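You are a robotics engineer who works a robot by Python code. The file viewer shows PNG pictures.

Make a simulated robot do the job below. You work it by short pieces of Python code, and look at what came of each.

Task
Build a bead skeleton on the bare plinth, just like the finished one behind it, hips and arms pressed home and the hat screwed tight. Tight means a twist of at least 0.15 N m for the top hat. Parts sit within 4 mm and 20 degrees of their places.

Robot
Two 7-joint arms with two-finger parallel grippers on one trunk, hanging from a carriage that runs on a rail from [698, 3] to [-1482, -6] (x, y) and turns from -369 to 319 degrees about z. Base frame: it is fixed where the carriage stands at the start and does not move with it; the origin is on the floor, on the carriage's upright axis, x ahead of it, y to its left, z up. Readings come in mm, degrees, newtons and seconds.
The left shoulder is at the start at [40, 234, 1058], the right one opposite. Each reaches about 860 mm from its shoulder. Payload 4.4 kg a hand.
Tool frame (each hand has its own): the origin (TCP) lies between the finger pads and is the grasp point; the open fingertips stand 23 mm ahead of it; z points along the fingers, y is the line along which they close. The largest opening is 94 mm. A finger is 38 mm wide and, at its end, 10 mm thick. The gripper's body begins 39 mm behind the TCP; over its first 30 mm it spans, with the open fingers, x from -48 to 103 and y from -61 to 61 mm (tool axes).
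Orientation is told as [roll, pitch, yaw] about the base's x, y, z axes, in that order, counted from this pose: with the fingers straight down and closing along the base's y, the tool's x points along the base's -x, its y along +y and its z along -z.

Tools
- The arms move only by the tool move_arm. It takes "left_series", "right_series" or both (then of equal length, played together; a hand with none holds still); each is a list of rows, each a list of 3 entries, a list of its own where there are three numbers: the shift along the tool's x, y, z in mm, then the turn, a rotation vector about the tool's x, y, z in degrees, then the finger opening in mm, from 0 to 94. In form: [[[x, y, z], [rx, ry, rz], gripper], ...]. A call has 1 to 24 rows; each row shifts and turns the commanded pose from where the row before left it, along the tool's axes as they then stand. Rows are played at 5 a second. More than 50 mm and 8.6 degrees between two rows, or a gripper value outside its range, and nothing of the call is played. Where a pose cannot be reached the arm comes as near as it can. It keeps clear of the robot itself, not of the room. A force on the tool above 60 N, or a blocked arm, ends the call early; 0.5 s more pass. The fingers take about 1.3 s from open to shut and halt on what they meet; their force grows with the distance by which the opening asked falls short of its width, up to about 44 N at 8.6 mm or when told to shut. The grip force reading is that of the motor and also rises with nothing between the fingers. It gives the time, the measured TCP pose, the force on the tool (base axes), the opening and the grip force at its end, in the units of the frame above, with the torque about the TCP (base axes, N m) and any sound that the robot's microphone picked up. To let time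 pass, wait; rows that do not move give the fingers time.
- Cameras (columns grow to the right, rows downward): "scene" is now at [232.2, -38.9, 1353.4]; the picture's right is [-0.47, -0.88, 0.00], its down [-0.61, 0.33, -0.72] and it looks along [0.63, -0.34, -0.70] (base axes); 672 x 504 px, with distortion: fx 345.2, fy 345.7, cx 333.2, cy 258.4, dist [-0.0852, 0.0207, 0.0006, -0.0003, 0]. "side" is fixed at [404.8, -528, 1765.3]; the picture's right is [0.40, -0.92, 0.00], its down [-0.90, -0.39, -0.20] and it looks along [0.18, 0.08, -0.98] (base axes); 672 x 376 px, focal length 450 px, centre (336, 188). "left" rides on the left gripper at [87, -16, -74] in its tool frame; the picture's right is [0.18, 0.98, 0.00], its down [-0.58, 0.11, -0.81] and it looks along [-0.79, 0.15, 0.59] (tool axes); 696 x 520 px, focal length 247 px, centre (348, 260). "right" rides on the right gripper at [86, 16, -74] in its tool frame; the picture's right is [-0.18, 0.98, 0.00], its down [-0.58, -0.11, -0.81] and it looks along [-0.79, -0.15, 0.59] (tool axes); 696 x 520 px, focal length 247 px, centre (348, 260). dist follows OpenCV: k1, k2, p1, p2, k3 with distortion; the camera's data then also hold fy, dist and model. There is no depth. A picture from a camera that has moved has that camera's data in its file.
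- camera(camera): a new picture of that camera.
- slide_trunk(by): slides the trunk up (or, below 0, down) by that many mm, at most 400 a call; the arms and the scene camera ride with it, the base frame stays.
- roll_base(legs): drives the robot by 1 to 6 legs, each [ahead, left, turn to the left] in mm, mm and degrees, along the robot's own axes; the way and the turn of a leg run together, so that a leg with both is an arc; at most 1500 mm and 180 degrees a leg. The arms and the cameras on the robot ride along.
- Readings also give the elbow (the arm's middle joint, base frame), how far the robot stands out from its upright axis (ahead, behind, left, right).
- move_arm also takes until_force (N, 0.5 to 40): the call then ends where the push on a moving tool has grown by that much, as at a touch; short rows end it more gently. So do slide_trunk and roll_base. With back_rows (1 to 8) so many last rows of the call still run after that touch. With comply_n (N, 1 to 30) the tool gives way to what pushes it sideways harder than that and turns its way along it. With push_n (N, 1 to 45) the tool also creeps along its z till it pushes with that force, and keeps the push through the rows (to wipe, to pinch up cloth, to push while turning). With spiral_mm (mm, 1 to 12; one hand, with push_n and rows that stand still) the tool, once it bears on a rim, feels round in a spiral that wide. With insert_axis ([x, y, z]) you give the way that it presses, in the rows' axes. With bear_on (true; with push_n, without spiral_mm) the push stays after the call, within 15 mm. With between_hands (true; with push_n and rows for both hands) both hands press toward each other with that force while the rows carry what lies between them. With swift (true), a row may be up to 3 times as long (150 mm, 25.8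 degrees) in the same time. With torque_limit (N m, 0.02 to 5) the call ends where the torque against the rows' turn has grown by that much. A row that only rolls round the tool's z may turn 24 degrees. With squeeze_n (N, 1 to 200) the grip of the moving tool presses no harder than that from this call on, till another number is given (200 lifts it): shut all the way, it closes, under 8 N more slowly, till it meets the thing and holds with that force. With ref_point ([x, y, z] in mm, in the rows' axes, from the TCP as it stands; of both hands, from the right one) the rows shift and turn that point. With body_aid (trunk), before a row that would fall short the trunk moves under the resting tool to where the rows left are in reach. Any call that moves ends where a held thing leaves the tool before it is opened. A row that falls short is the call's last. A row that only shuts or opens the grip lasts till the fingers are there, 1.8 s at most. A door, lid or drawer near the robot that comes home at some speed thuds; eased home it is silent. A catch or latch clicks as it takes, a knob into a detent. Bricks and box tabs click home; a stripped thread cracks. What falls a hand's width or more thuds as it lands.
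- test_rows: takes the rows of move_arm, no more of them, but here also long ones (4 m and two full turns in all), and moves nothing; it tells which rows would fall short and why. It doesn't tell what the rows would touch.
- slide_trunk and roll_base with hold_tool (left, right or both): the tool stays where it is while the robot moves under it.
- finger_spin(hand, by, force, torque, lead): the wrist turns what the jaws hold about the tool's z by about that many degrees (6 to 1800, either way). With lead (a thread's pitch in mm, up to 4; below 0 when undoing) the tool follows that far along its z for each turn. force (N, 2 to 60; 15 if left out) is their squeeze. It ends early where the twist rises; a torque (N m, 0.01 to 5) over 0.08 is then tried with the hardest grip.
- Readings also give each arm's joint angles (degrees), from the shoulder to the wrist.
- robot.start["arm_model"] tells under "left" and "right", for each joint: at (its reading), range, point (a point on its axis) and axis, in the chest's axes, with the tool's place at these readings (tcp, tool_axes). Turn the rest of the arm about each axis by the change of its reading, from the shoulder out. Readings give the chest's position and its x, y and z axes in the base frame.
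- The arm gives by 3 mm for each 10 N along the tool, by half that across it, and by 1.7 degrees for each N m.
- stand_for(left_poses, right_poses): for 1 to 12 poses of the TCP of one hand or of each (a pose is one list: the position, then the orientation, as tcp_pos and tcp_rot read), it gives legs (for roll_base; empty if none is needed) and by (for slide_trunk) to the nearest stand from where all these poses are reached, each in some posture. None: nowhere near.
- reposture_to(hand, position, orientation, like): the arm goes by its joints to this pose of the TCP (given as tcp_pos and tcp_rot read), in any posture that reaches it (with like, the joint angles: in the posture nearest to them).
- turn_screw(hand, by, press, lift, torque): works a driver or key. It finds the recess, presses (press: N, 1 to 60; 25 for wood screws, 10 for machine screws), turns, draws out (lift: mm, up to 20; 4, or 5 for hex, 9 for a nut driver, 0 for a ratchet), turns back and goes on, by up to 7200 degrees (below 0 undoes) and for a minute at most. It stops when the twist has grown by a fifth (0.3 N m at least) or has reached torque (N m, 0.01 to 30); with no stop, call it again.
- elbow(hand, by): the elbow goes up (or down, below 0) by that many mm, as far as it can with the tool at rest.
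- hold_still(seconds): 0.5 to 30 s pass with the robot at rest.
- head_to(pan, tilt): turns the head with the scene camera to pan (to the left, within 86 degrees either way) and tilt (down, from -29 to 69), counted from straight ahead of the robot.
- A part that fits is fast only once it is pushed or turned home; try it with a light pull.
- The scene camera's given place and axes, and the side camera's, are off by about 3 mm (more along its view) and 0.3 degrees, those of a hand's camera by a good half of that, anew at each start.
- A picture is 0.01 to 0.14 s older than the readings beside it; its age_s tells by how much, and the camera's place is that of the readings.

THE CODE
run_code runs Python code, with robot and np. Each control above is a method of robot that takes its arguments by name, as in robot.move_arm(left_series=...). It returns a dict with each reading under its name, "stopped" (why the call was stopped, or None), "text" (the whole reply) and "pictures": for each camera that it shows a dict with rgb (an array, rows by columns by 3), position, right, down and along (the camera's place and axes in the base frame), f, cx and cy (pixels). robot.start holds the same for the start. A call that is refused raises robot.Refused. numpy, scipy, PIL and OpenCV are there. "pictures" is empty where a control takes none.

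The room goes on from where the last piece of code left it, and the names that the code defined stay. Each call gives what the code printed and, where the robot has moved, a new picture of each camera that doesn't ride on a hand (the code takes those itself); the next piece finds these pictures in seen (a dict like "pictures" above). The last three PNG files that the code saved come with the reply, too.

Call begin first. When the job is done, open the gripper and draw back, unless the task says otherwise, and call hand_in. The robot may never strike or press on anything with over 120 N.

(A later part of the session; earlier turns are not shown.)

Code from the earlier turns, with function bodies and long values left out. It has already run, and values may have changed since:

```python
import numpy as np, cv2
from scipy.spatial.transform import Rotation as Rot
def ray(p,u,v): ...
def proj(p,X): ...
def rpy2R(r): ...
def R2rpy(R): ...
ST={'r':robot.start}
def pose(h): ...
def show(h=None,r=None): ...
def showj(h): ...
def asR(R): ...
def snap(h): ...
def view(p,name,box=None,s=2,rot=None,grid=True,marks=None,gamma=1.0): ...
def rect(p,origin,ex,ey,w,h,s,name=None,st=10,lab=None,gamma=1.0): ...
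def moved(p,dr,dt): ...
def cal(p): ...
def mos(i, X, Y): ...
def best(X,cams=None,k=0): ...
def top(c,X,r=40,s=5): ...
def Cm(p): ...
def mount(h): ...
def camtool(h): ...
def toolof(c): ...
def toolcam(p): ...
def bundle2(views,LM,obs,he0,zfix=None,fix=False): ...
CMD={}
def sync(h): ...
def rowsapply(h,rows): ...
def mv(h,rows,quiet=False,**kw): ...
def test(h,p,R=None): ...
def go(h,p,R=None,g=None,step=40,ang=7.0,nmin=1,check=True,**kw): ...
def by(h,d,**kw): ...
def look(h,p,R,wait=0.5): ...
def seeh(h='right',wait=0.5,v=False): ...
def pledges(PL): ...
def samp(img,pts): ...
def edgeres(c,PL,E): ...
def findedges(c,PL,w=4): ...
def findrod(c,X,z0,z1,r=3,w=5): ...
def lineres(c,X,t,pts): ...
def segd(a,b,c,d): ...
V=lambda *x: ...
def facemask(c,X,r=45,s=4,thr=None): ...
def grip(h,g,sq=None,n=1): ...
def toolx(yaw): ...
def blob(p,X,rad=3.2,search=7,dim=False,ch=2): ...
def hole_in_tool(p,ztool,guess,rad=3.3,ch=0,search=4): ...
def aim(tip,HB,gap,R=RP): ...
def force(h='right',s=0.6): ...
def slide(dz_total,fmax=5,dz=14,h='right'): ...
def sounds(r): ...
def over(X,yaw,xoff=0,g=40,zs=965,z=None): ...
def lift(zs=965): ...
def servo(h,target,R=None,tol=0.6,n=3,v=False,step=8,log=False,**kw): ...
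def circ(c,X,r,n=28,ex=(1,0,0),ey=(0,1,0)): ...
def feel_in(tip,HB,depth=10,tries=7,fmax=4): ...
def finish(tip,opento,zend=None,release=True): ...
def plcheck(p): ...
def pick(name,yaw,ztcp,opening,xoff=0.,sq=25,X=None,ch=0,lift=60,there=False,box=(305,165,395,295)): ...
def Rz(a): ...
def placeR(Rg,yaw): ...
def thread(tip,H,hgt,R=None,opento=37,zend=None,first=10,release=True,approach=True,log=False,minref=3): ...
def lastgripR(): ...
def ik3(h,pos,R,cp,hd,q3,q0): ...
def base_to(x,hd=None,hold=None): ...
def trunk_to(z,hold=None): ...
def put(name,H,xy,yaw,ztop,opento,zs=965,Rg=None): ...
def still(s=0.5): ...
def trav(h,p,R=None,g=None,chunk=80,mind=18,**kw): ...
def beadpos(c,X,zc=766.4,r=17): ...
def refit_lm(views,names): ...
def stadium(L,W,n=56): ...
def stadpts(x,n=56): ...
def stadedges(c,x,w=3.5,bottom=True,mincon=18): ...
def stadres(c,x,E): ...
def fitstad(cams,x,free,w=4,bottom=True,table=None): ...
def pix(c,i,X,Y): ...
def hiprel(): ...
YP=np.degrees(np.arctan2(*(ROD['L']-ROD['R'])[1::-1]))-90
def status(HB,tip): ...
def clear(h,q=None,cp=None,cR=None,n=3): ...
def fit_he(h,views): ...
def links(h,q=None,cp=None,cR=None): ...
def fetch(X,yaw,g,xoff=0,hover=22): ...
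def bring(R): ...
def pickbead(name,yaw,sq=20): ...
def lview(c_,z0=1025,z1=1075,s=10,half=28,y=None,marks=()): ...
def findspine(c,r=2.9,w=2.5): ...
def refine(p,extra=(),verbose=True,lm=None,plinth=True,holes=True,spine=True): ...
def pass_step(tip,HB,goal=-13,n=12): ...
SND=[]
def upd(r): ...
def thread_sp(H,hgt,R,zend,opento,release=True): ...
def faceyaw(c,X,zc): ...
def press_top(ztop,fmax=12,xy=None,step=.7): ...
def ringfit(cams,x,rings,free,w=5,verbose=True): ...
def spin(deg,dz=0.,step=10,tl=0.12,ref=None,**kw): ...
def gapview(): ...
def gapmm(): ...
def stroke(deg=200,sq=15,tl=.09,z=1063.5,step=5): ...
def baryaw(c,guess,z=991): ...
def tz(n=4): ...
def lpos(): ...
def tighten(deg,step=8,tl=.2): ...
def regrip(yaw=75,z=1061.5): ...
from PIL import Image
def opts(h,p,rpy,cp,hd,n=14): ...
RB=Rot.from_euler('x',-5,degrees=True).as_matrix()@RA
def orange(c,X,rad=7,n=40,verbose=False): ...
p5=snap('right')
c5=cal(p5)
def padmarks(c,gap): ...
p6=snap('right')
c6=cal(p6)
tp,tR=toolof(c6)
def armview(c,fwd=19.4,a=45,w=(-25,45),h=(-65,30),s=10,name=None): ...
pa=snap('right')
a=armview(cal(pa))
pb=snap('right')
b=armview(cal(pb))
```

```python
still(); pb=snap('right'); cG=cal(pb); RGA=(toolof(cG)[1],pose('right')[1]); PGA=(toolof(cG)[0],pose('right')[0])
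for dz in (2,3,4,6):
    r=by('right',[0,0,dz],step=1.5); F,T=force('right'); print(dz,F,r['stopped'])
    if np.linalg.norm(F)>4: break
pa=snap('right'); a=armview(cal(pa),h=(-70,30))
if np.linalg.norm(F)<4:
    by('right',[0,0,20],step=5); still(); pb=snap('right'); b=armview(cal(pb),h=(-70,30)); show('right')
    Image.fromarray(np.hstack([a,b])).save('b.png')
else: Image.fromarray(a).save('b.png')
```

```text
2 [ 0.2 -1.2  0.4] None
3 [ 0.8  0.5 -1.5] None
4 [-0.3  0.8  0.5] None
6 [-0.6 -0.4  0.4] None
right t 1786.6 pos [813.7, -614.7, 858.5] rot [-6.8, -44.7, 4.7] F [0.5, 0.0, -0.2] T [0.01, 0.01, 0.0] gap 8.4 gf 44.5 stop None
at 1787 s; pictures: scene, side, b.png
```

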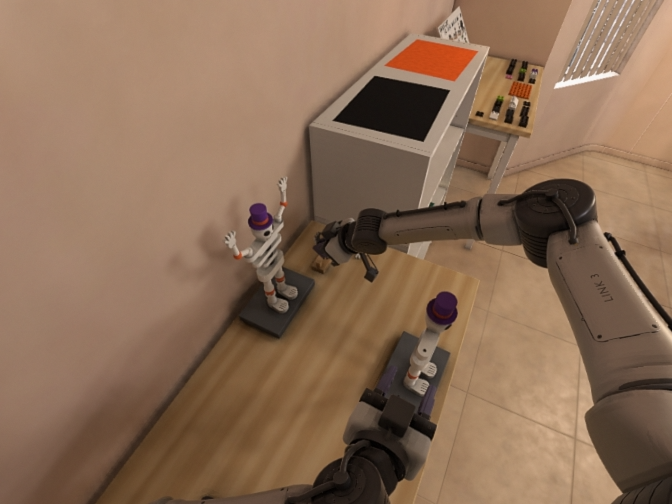

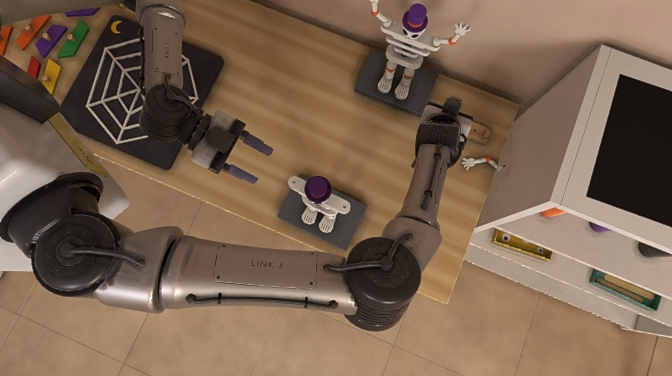

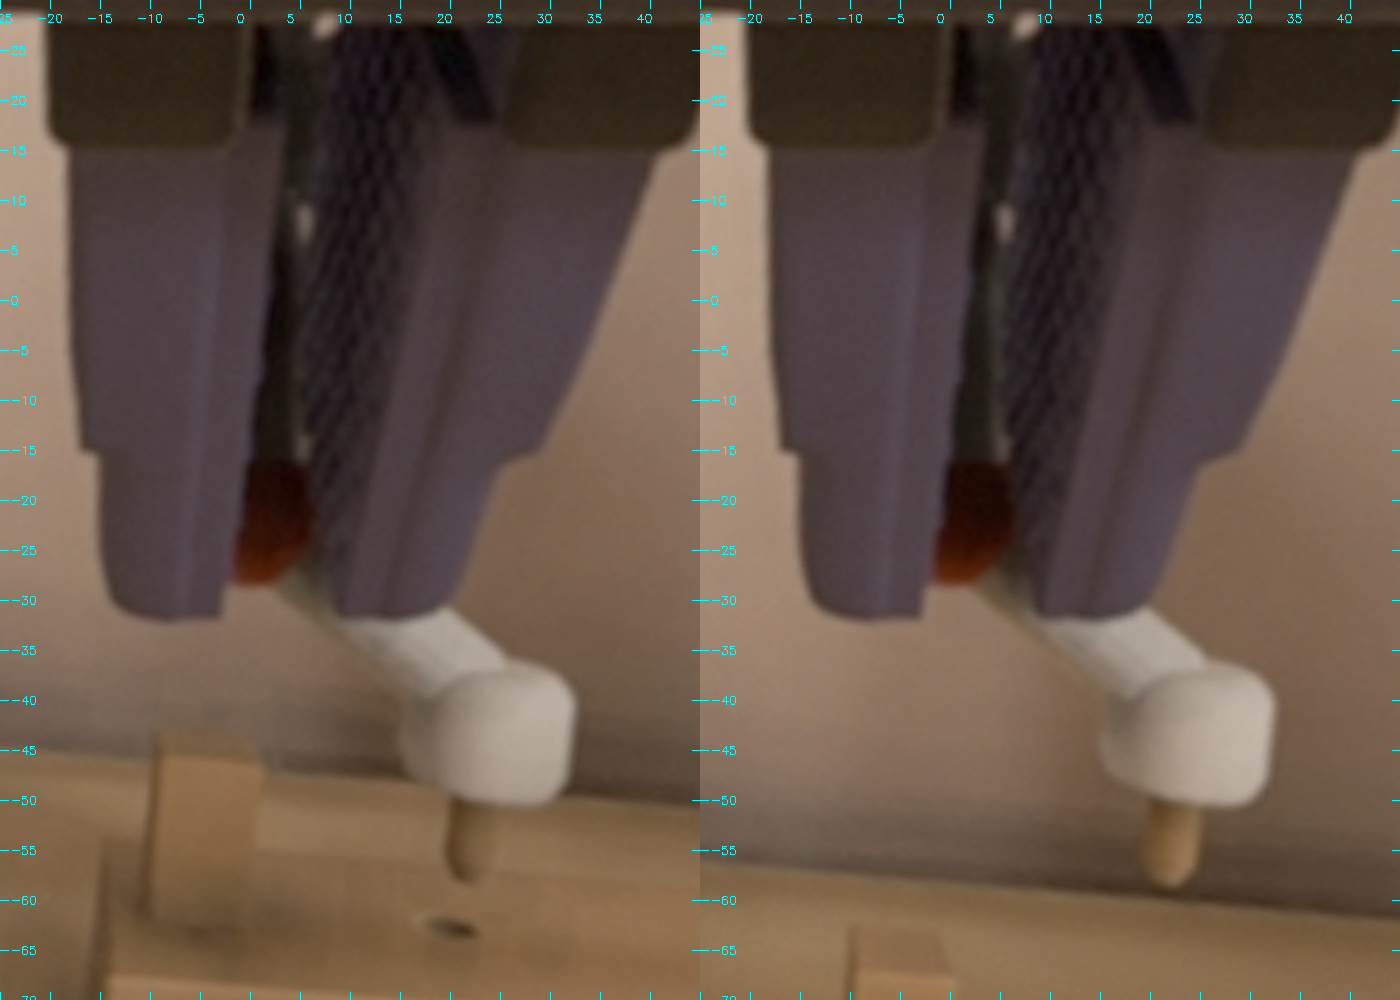

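```python
trav('right',(760,-620,1000)); showj('right')
trav('right',(760,-620,1170)); showj('right'); print(clear('right'))
base_to(30); show('right'); show('left'); print(clear('right'),clear('left'))
RL=rpy2R([0,-45,-95])
trav('left',(380,-230,1070),RL); trav('left',(548,-255,1062),RL); showj('left'); print(clear('left'))
pl,cl,(lp,lR)=seeh('left',v=True); view(pl,'a.png',s=2)
```

```text
right q [100.0, 64.9, -114.2, 96.0, 79.3, -30.5, 11.5] elbow [335.2, -602.3, 1199.0] chest [369.5, 0.6, 1177.4] base [369.1, -0.6, -25.1]
right q [114.2, 65.2, -105.0, 94.6, 92.9, -51.6, 3.8] elbow [322.2, -596.9, 1245.0] chest [367.7, 1.9, 1177.0] base [369.1, -0.6, -25.1]
[(174, 'body', 'modelarmR'), (184, 'neck', 'modelarmR'), (186, 'cam', 'hat')]
base [33.2, 1.8, -25.4] None 
right t 1793.7 pos [424.2, -619.9, 1171.1] rot [-6.8, -44.7, 4.6] F [0.0, 0.4, 0.4] T [-0.01, -0.02, 0.02] gap 8.4 gf 44.1 stop None
left t 1793.7 pos [196.2, -314.3, 999.9] rot [0.0, -69.9, -92.8] F [-0.2, 0.4, -0.5] T [0.01, 0.03, -0.01] gap 46.0 gf 0.1 stop None
[(216, 'body', 'hat'), (230, 'body', 'skull'), (233, 'body', 'spine')] [(133, 'elbow', 'table'), (153, 'cam', 'table'), (156, 'upper', 'table')]
left q [84.9, 28.6, -82.9, 97.3, 87.5, -50.2, -2.0] elbow [541.1, 187.3, 1148.5] chest [32.7, 0.7, 1176.4] base [32.8, 1.8, -25.4]
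[(184, 'body', 'bar'), (188, 'neck', 'bar'), (202, 'body', 'hat')]
refine 0 holes [ 3  2  0 17] spine [] corr [-0.4 -0.3 -0.5 -0.7  0.3  0.3] rms 0.14
at 1799 s; pictures: scene, side, a.png
```

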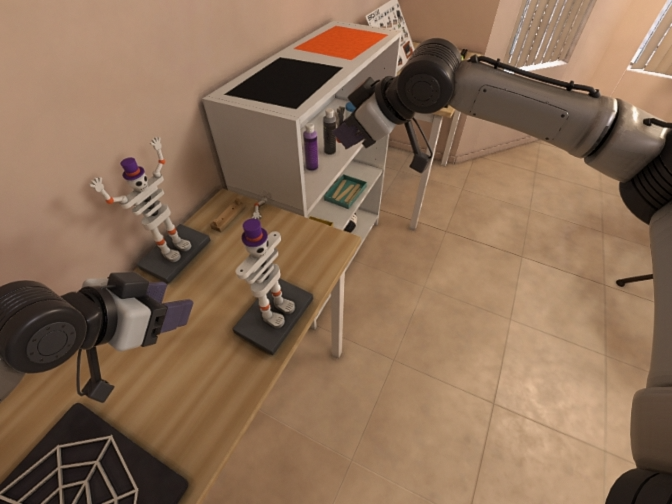

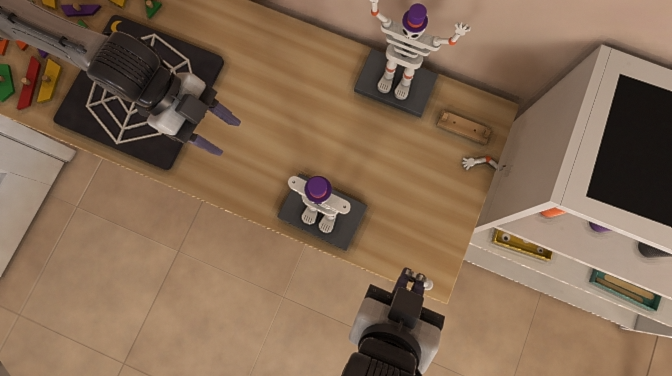

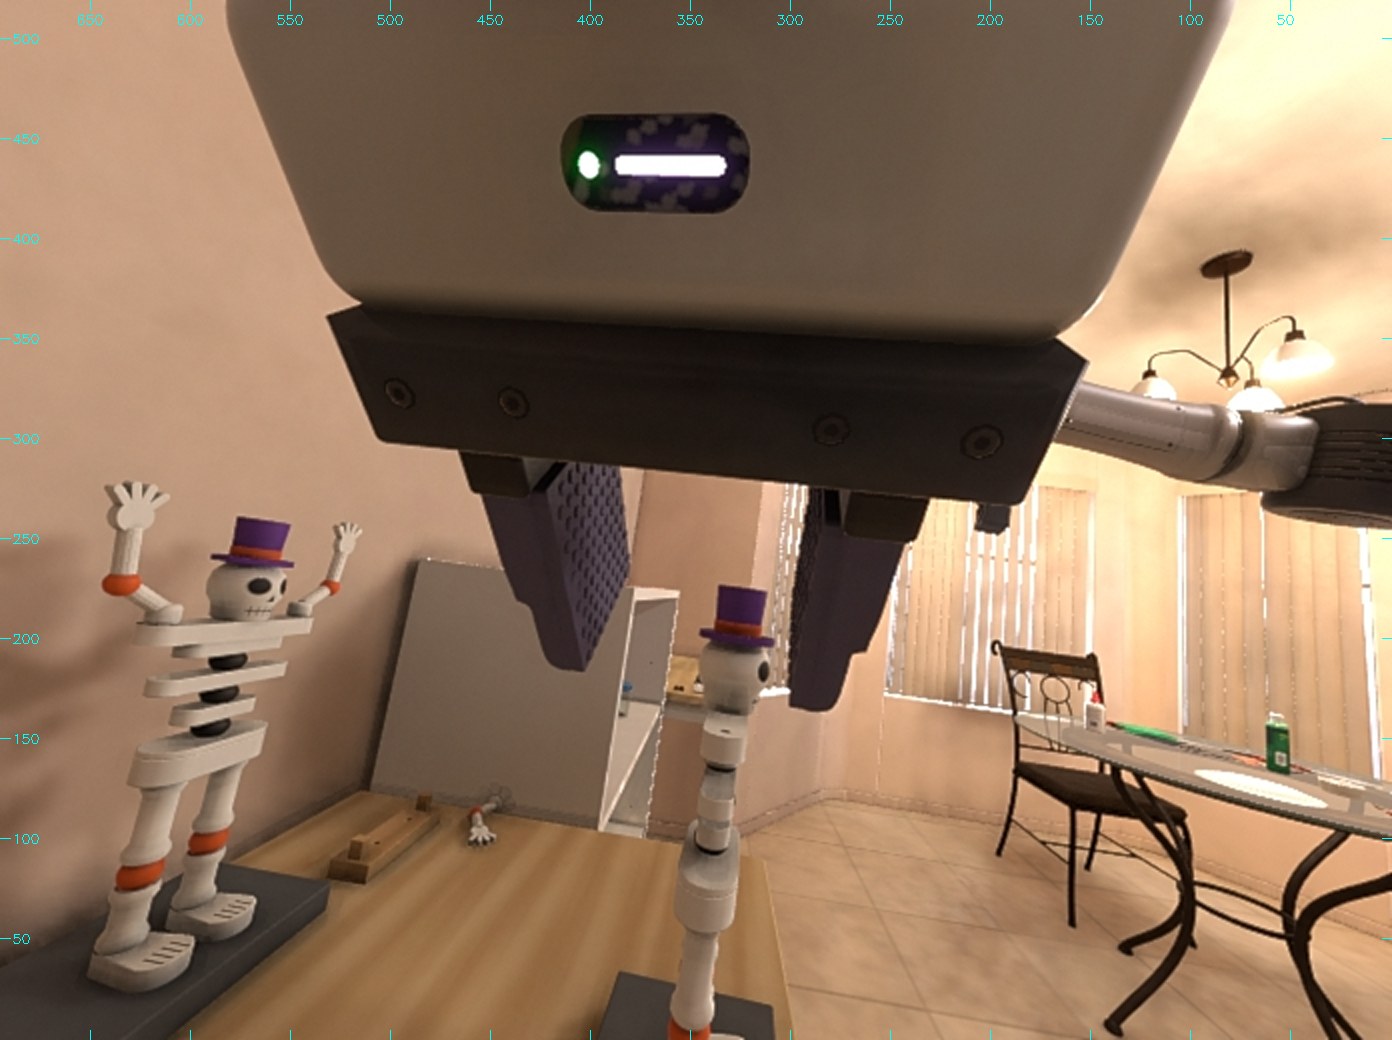

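```python
def tvec(fwd,lat,up,a=45):
    ca,sa=np.cos(np.radians(a)),np.sin(np.radians(a)); return fwd*V(-sa,0,ca)+up*V(-ca,0,-sa)+V(0,lat,0)
HBA=tvec(20,-22.1,-58.9); RI=Rz(YP)@RB; SKL=V(527,-394,991); SKR=V(521.5,-493.8,991)
print(RI@HBA)
trav('right',(430,-367,1160),RI); showj('right')
trav('right',SKL+[0,0,35]-RI@HBA,RI); showj('right'); print(clear('right'))
pr,cr,(tp,tR)=seeh('right',v=True); pl,cl,(lp,lR)=seeh('left',v=True); show('right'); print(tp,R2rpy(tR),tp+tR@HBA)
view(pr,'a.png',s=2); view(pl,'b.png',box=(260,110,420,270),s=7,marks=proj(cl,np.array([SKL,tp+tR@HBA])))
```

```text
[ 18.7 -28.  -56.7]
right q [116.6, 49.5, -104.5, 125.2, 66.4, -62.4, 60.1] elbow [72.4, -572.7, 1287.2] chest [34.3, -0.2, 1177.6] base [32.8, 1.8, -25.4]
right q [105.7, 40.1, -107.1, 112.3, 56.3, -55.7, 61.9] elbow [143.2, -550.3, 1254.8] chest [33.3, 1.5, 1179.6] base [32.8, 1.8, -25.4]
[(73, 'body', 'hat'), (90, 'body', 'skull'), (90, 'body', 'spine')]
no landmarks
refine 0 holes [ 3  2  0 17] spine [] corr [-0.4 -0.3 -0.5 -0.8  0.3  0.3] rms 0.16
right t 1805.4 pos [510.1, -367.4, 1082.6] rot [-7.0, -44.7, 2.3] F [-0.2, -0.9, -0.2] T [0.03, -0.01, 0.0] gap 8.4 gf 43.8 stop None
[ 508.8 -366.8 1083.4] [ -7.  -44.8   2.5] [ 527.7 -394.7 1026.7]
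at 1805 s; pictures: scene, side, a.png, b.png
```

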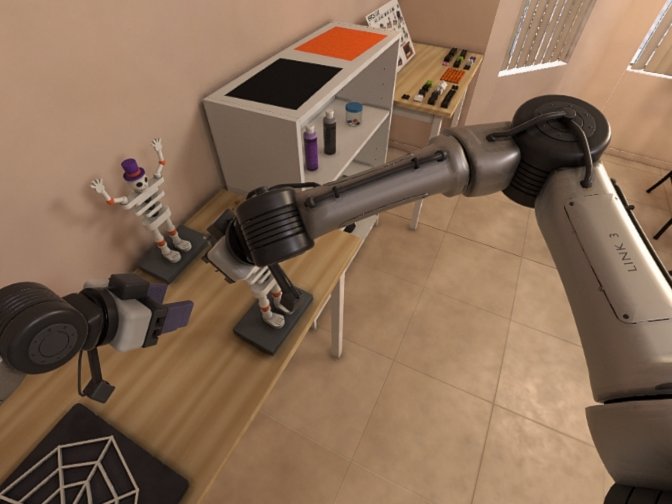

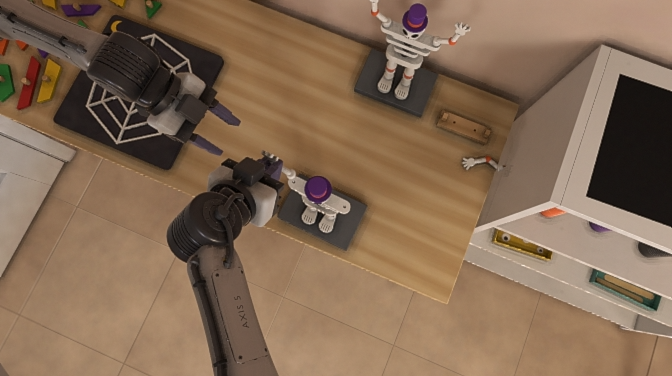

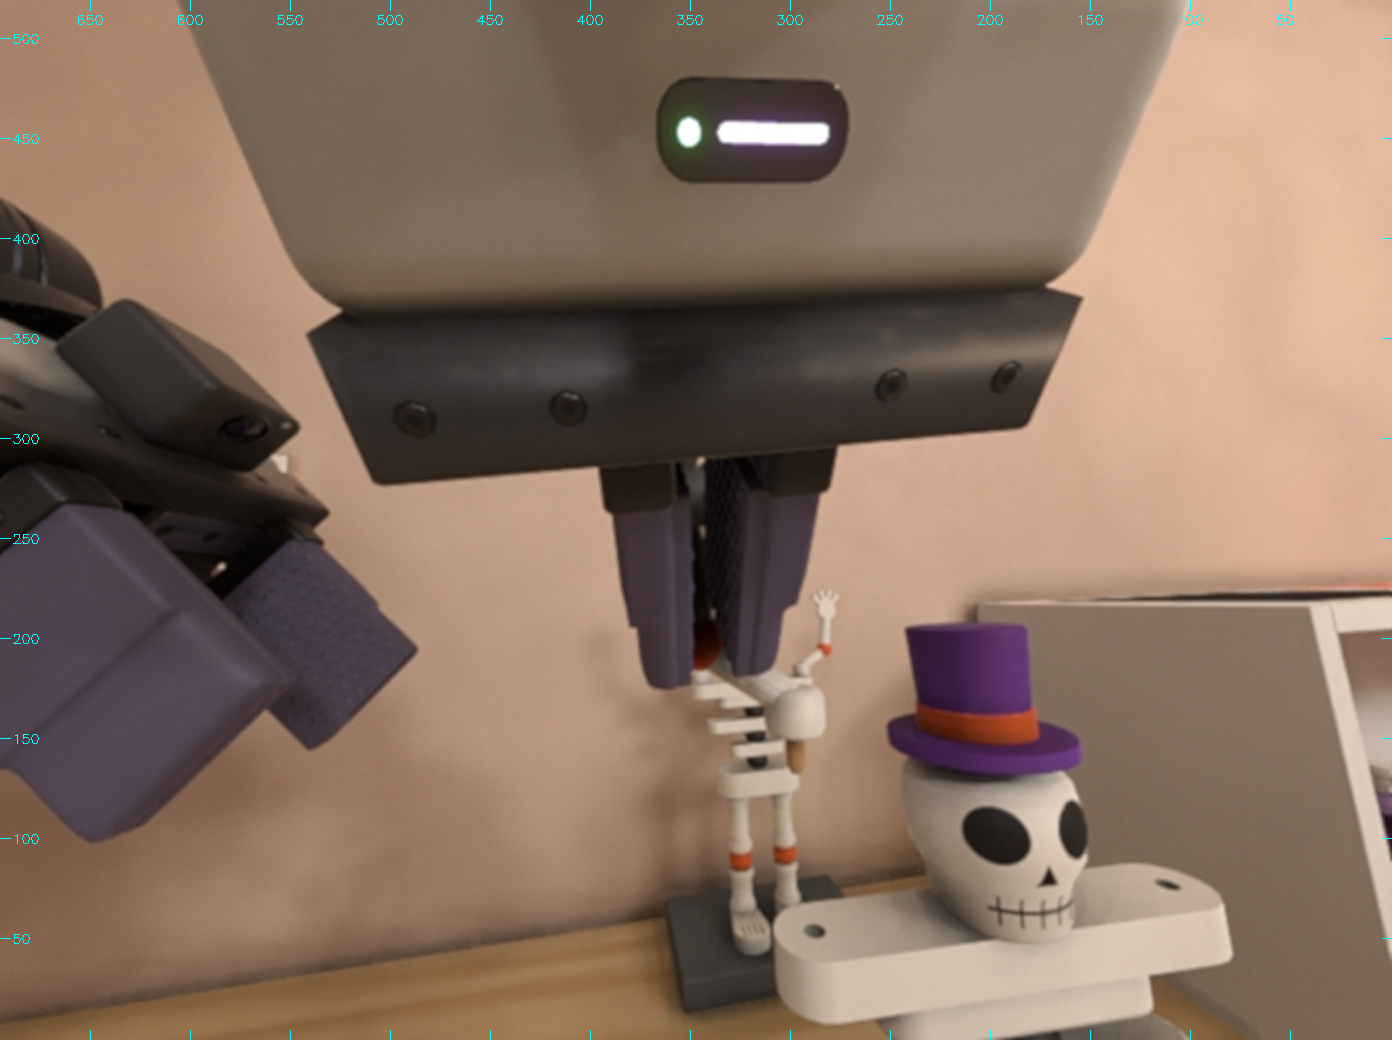

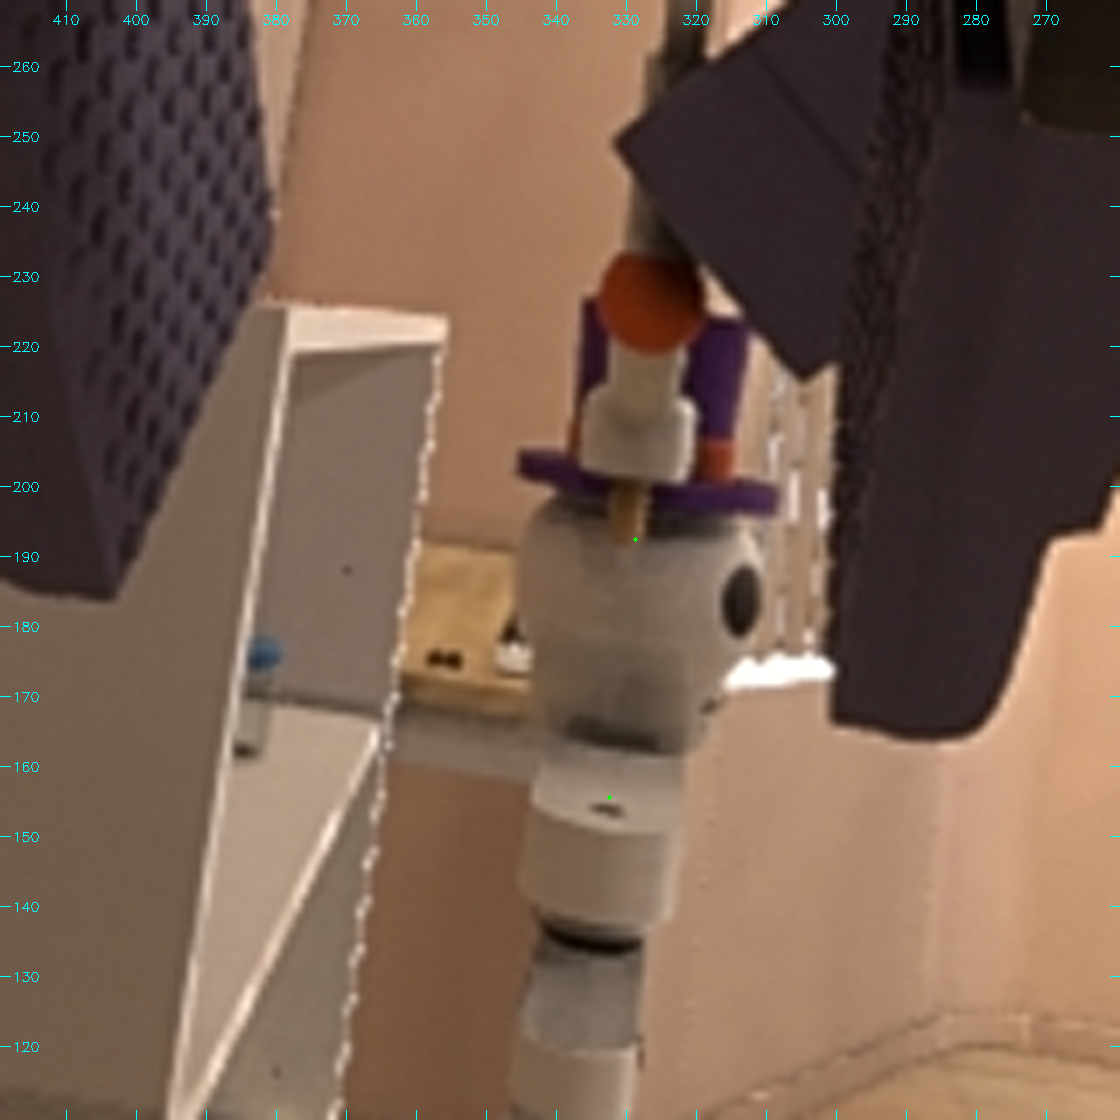

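```python
def pegview(c,SK,h=(-8,32),w=(-16,16),s=18,gamma=.9):
    d=SK-c['position']; d[2]=0; d/=np.linalg.norm(d); ex=np.cross(d,[0,0,1.])
    return rect(c,SK,ex,(0,0,1),w,h,s,st=2,gamma=gamma),ex
def both(SK,name='a.png',h=(-8,32)):
    still(); pr=snap('right'); pl=snap('left'); cr=cal(pr); cl=cal(pl)
    # each camera is turned so that the socket's dark spot lies at SK
    out=[]
    for c in (cr,cl):
        o=blob(c,SK,rad=2.3,search=7)
        if o is not None:
            d0=ray(c,*o[0])[1]; d1=SK-c['position']; d1/=np.linalg.norm(d1); Rr=Rot.from_rotvec(np.cross(d0,d1)).as_matrix()
            c=dict(c); 
            for k in('right','down','along'): c[k]=Rr@c[k]
            print('  hole found, turn %.1f mrad'%(1000*np.linalg.norm(np.cross(d0,d1))))
        else: print('  hole not found')
        out.append(c)
    (a,e1),(b,e2)=pegview(out[0],SK,h),pegview(out[1],SK,h)
    Image.fromarray(np.hstack([a,b])).save(name); return out,(e1,e2)
go('left',(552,-285,1058),RL,step=10)
by('right',[-1,0.5,-28],step=5)
cs,es=both(SKL); print(es); show('right')
```

```text
  hole found, turn 4.8 mrad
  hole found, turn 10.1 mrad
(array([-0.3, -0.9,  0. ]), array([-1. ,  0.1,  0. ]))
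right t 1808.7 pos [506.1, -366.2, 1054.5] rot [-7.0, -44.7, 2.3] F [-0.2, -0.2, 0.1] T [0.0, 0.03, 0.0] gap 8.4 gf 44.0 stop None
at 1809 s; pictures: scene, side, a.png
```

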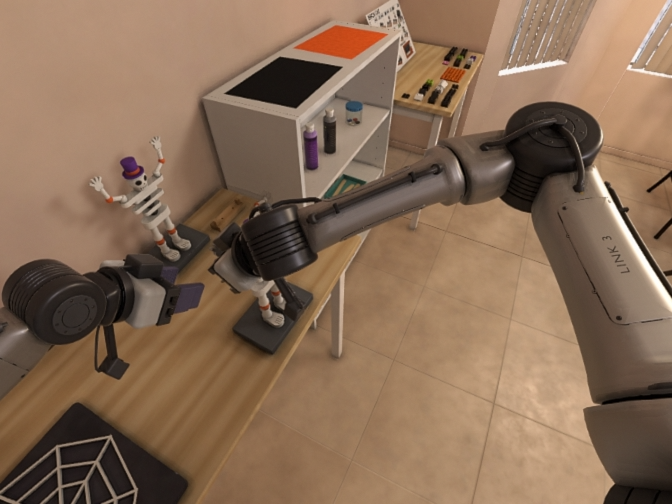

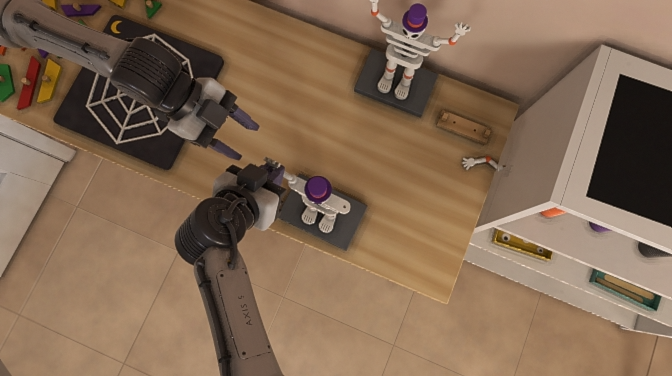

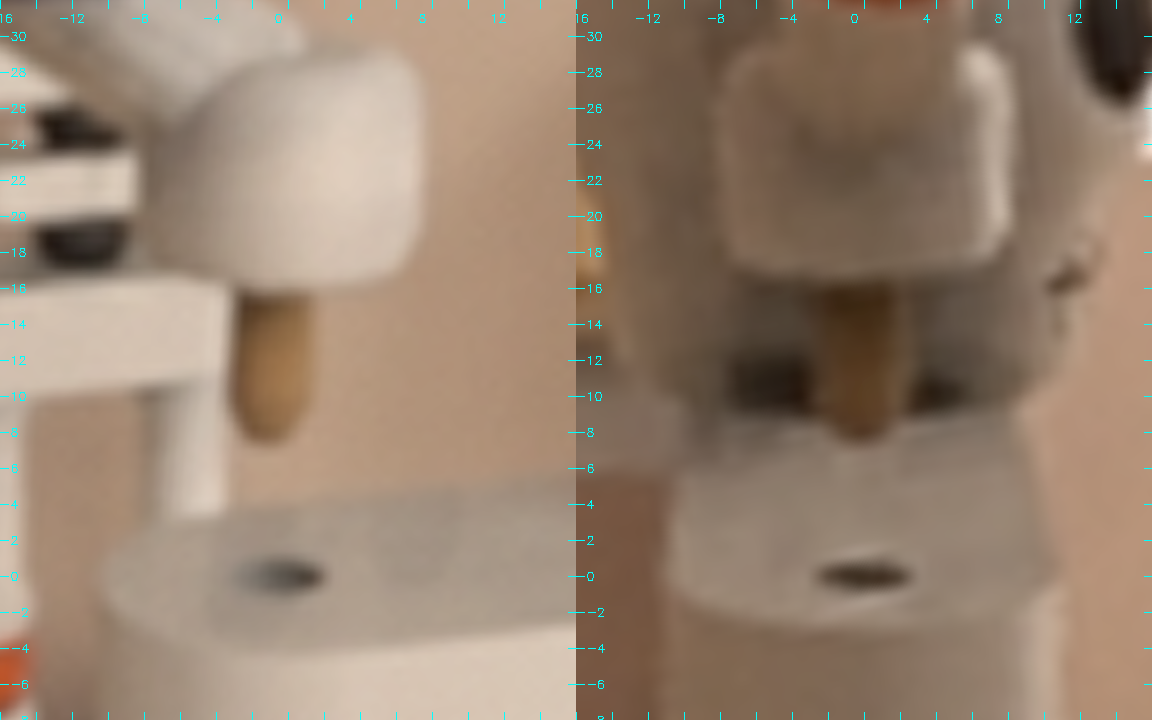

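```python
def about(h,HB,Rw,d=(0,0,0),**kw):
    p0,R0=CMD[h]; X=p0+R0@HB; Rn=Rw@R0; return go(h,X+np.array(d,float)-Rn@HB,Rn,**kw)
Rx=lambda a:Rot.from_euler('x',a,degrees=True).as_matrix(); Ry=lambda a:Rot.from_euler('y',a,degrees=True).as_matrix()
about('right',HBA,Rx(-1),(-0.1,-0.4,-3),step=1,nmin=3)
by('right',[0,0,-2.5],step=.8)
cs,es=both(SKL); show('right')
```

```text
hole found, turn 12.5 mrad
  hole not found
right t 1811.3 pos [505.9, -366.4, 1049.3] rot [-8.4, -44.8, 3.6] F [0.1, 0.1, -0.5] T [0.02, -0.01, -0.01] gap 8.4 gf 44.3 stop None
at 1811 s; pictures: scene, side, a.png
```

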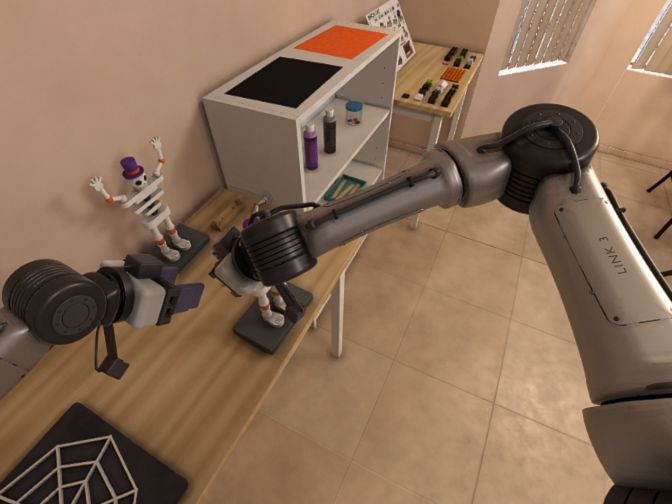

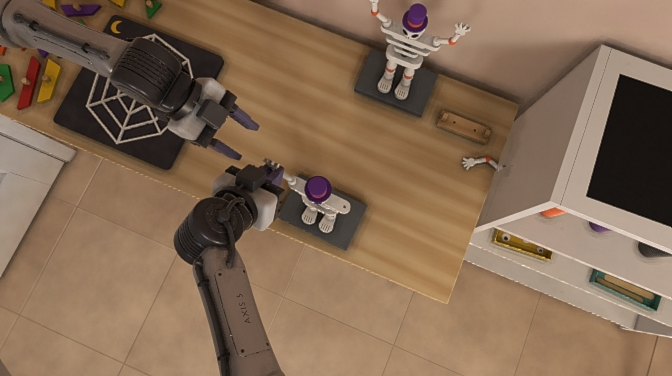

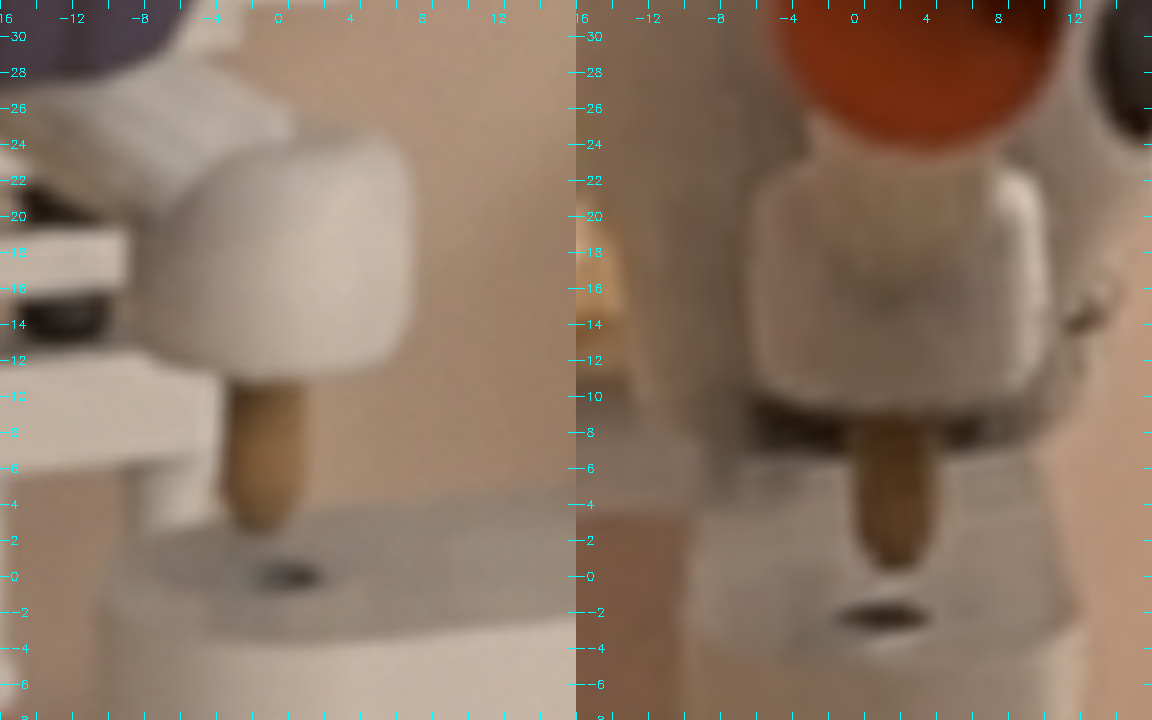

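```python
def fix(es,o1,o2): 
    return np.r_[np.linalg.solve(np.array([es[0][:2],es[1][:2]]),[-o1,-o2]),0]
d=fix(es,-1.0,0.7); print(d)
by('right',d*.85+[0,0,-1],step=.5,nmin=3)
cs,es=both(SKL,h=(-8,26)); show('right')
```

```text
[ 0.6 -1.3  0. ]
  hole not found
  hole not found
right t 1812.7 pos [505.8, -364.1, 1048.4] rot [-8.4, -44.8, 3.6] F [-0.1, -0.1, -0.5] T [0.0, 0.01, 0.01] gap 8.4 gf 44.1 stop None
at 1813 s; pictures: scene, side, a.png
```

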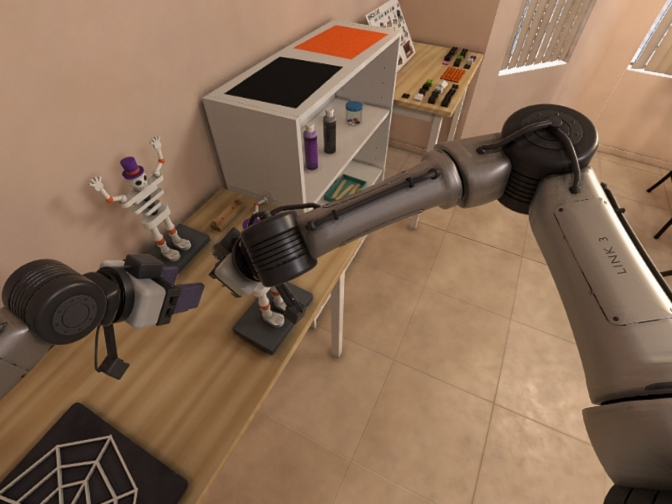

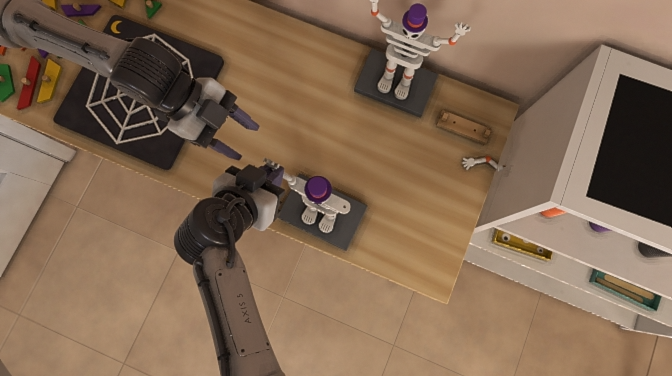

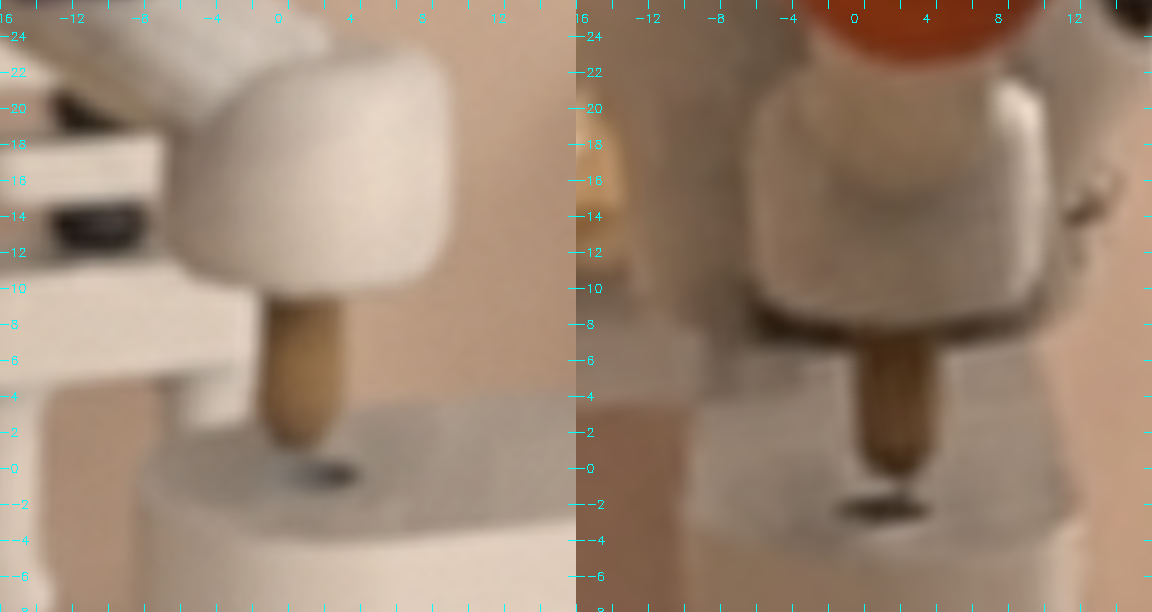

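```python
d=fix(es,-0.9,0.85); print(d)
by('right',d,step=.5,nmin=3)
cs,es=both(SKL,h=(-8,26)); show('right')
```

```text
[ 0.8 -1.2  0. ]
  hole found, turn 20.7 mrad
  hole not found
right t 1814.1 pos [508.4, -367.5, 1049.7] rot [-8.4, -44.8, 3.6] F [1.0, 0.0, -0.7] T [-0.01, 0.01, -0.01] gap 8.4 gf 44.1 stop None
at 1814 s; pictures: scene, side, a.png
```

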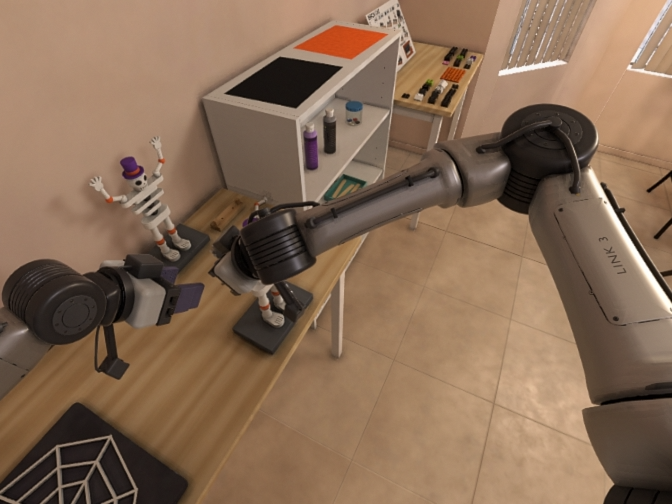

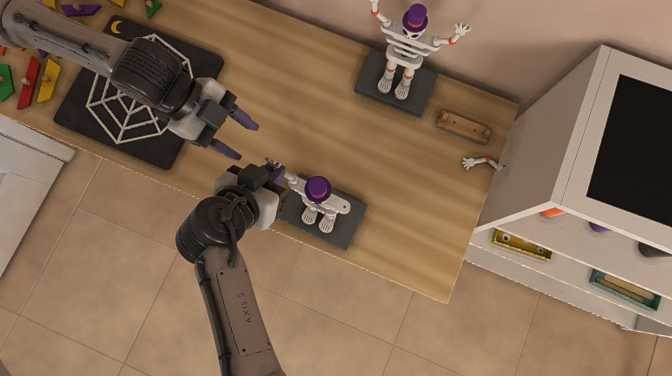

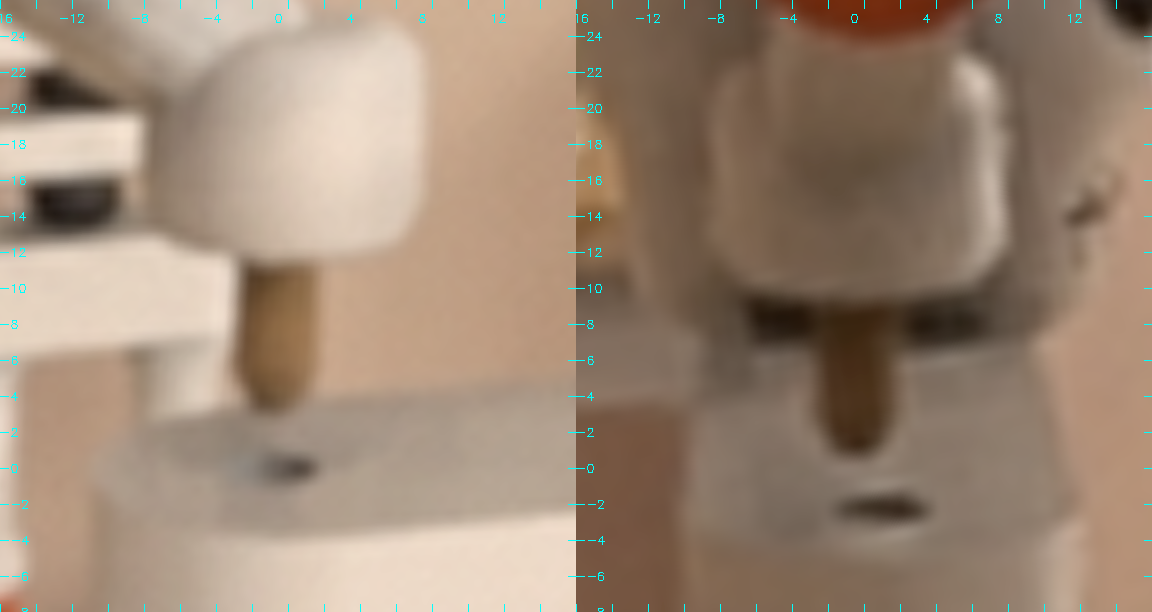

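```python
by('right',[-0.4,0.1,-2],step=.5,nmin=3)
cs,es=both(SKL,h=(-8,26)); show('right')
```

```text
hole not found
  hole not found
right t 1815.9 pos [508.2, -365.1, 1046.0] rot [-8.4, -44.8, 3.6] F [0.1, -0.4, -0.3] T [-0.01, 0.0, -0.01] gap 8.4 gf 44.3 stop None
at 1816 s; pictures: scene, side, a.png
```

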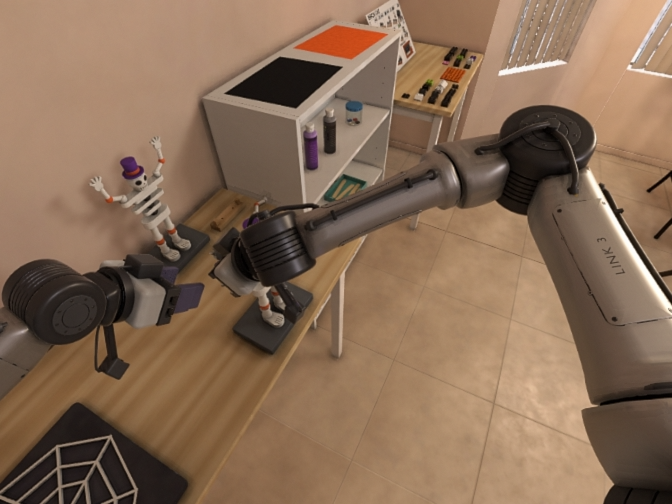

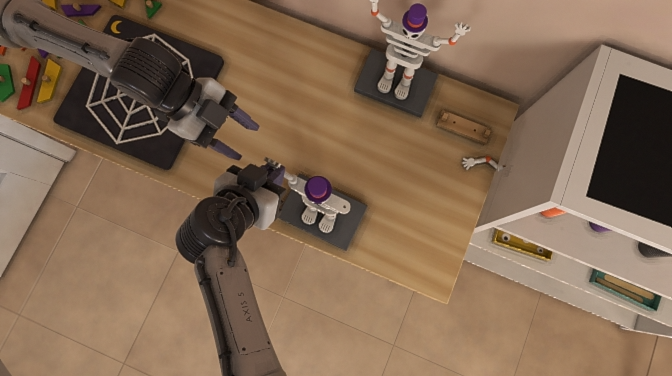

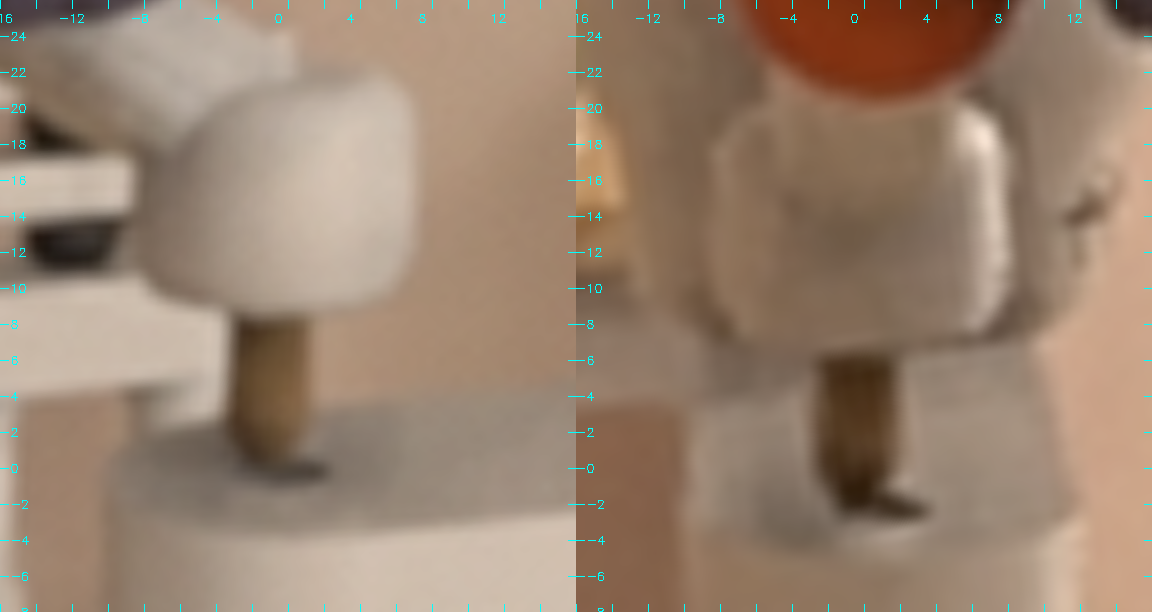

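```python
d=fix(es,-0.9,-1.5); print(d)
by('right',d*.9+[0,-.1,0],step=.4,nmin=3)
cs,es=both(SKL,h=(-8,26)); show('right')
```

```text
[-1.5 -0.4  0. ]
  hole not found
  hole not found
right t 1817.3 pos [507.5, -365.1, 1045.9] rot [-8.4, -44.8, 3.6] F [0.2, -0.2, -0.6] T [0.02, 0.02, 0.0] gap 8.4 gf 44.0 stop None
at 1817 s; pictures: scene, side, a.png
```

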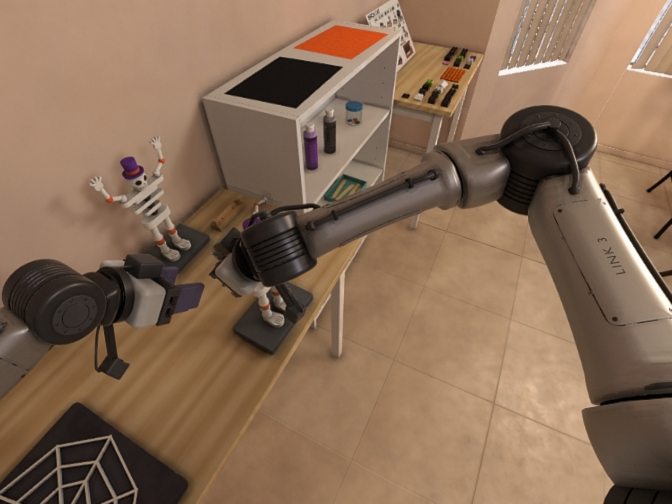

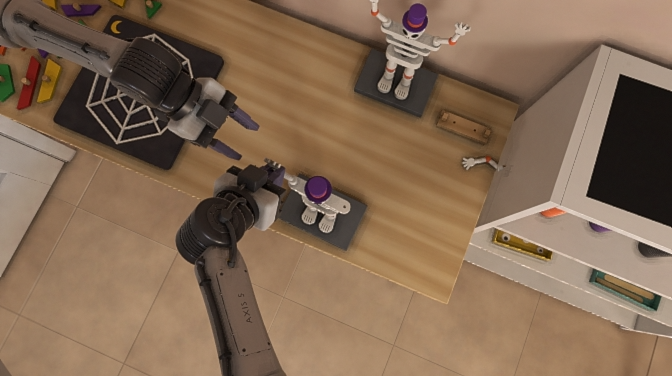

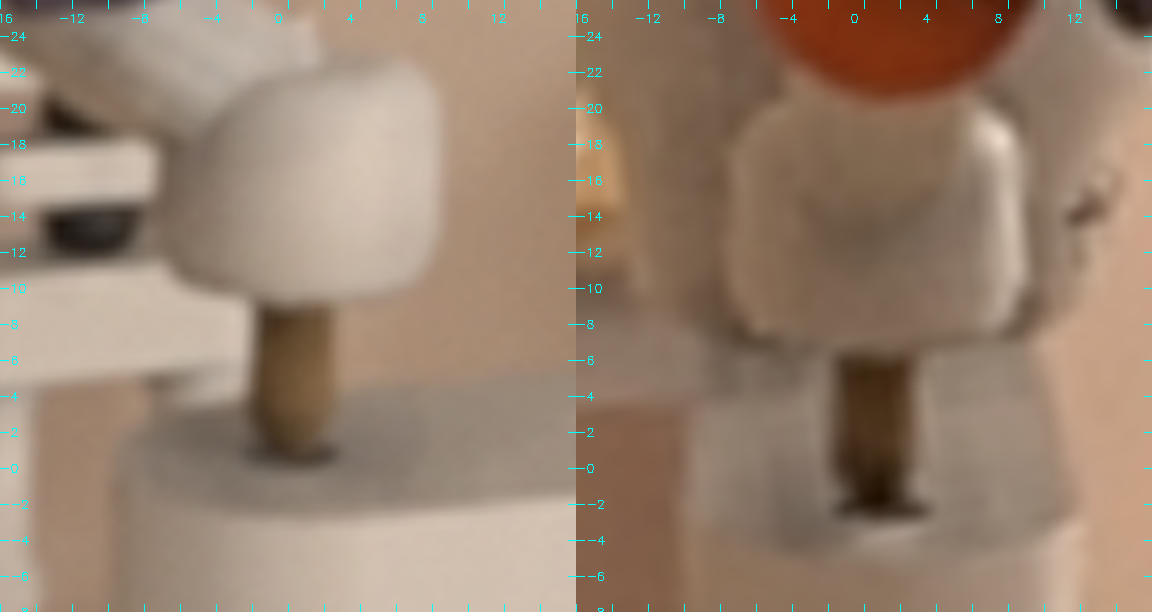

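```python
F0,T0=force('right',1.0); print('zero',F0,T0)
def sink(n,dz=1.0,fmax=3.0,side=2.5,dxy=(0,0)):
    for k in range(n):
        n0=len(SND); by('right',[dxy[0],dxy[1],-dz],step=.5,nmin=2); F,T=force('right',1.0); F=F-F0
        print(k,'z %.1f'%CMD['right'][0][2],'F',F,'T',np.round(T-T0,2))
        if F[2]>fmax or np.hypot(*F[:2])>side or len(SND)>n0: break
by('right',[-0.2,-0.1,0],nmin=1)
sink(6)
cs,es=both(SKL,h=(-16,22)); show('right')
```

```text
zero [ 0.   0.2 -1.1] [0. 0. 0.]
0 z 1044.8 F [-1.1  0.   0.2] T [-0.  -0.1  0. ]
1 z 1043.8 F [ 0.9 -0.6  1.4] T [ 0. -0.  0.]
   >>> SOUND at 1822.3 heard: snap
NOTE:  ['heard: snap']
2 z 1042.8 F [ 0.  -0.3  0.8] T [-0. -0.  0.]
  hole not found
  hole not found
right t 1823.8 pos [507.3, -367.3, 1043.0] rot [-8.4, -44.8, 3.6] F [0.1, 0.1, -0.1] T [0.0, 0.0, -0.03] gap 8.4 gf 44.0 stop None
at 1824 s; pictures: scene, side, a.png
```

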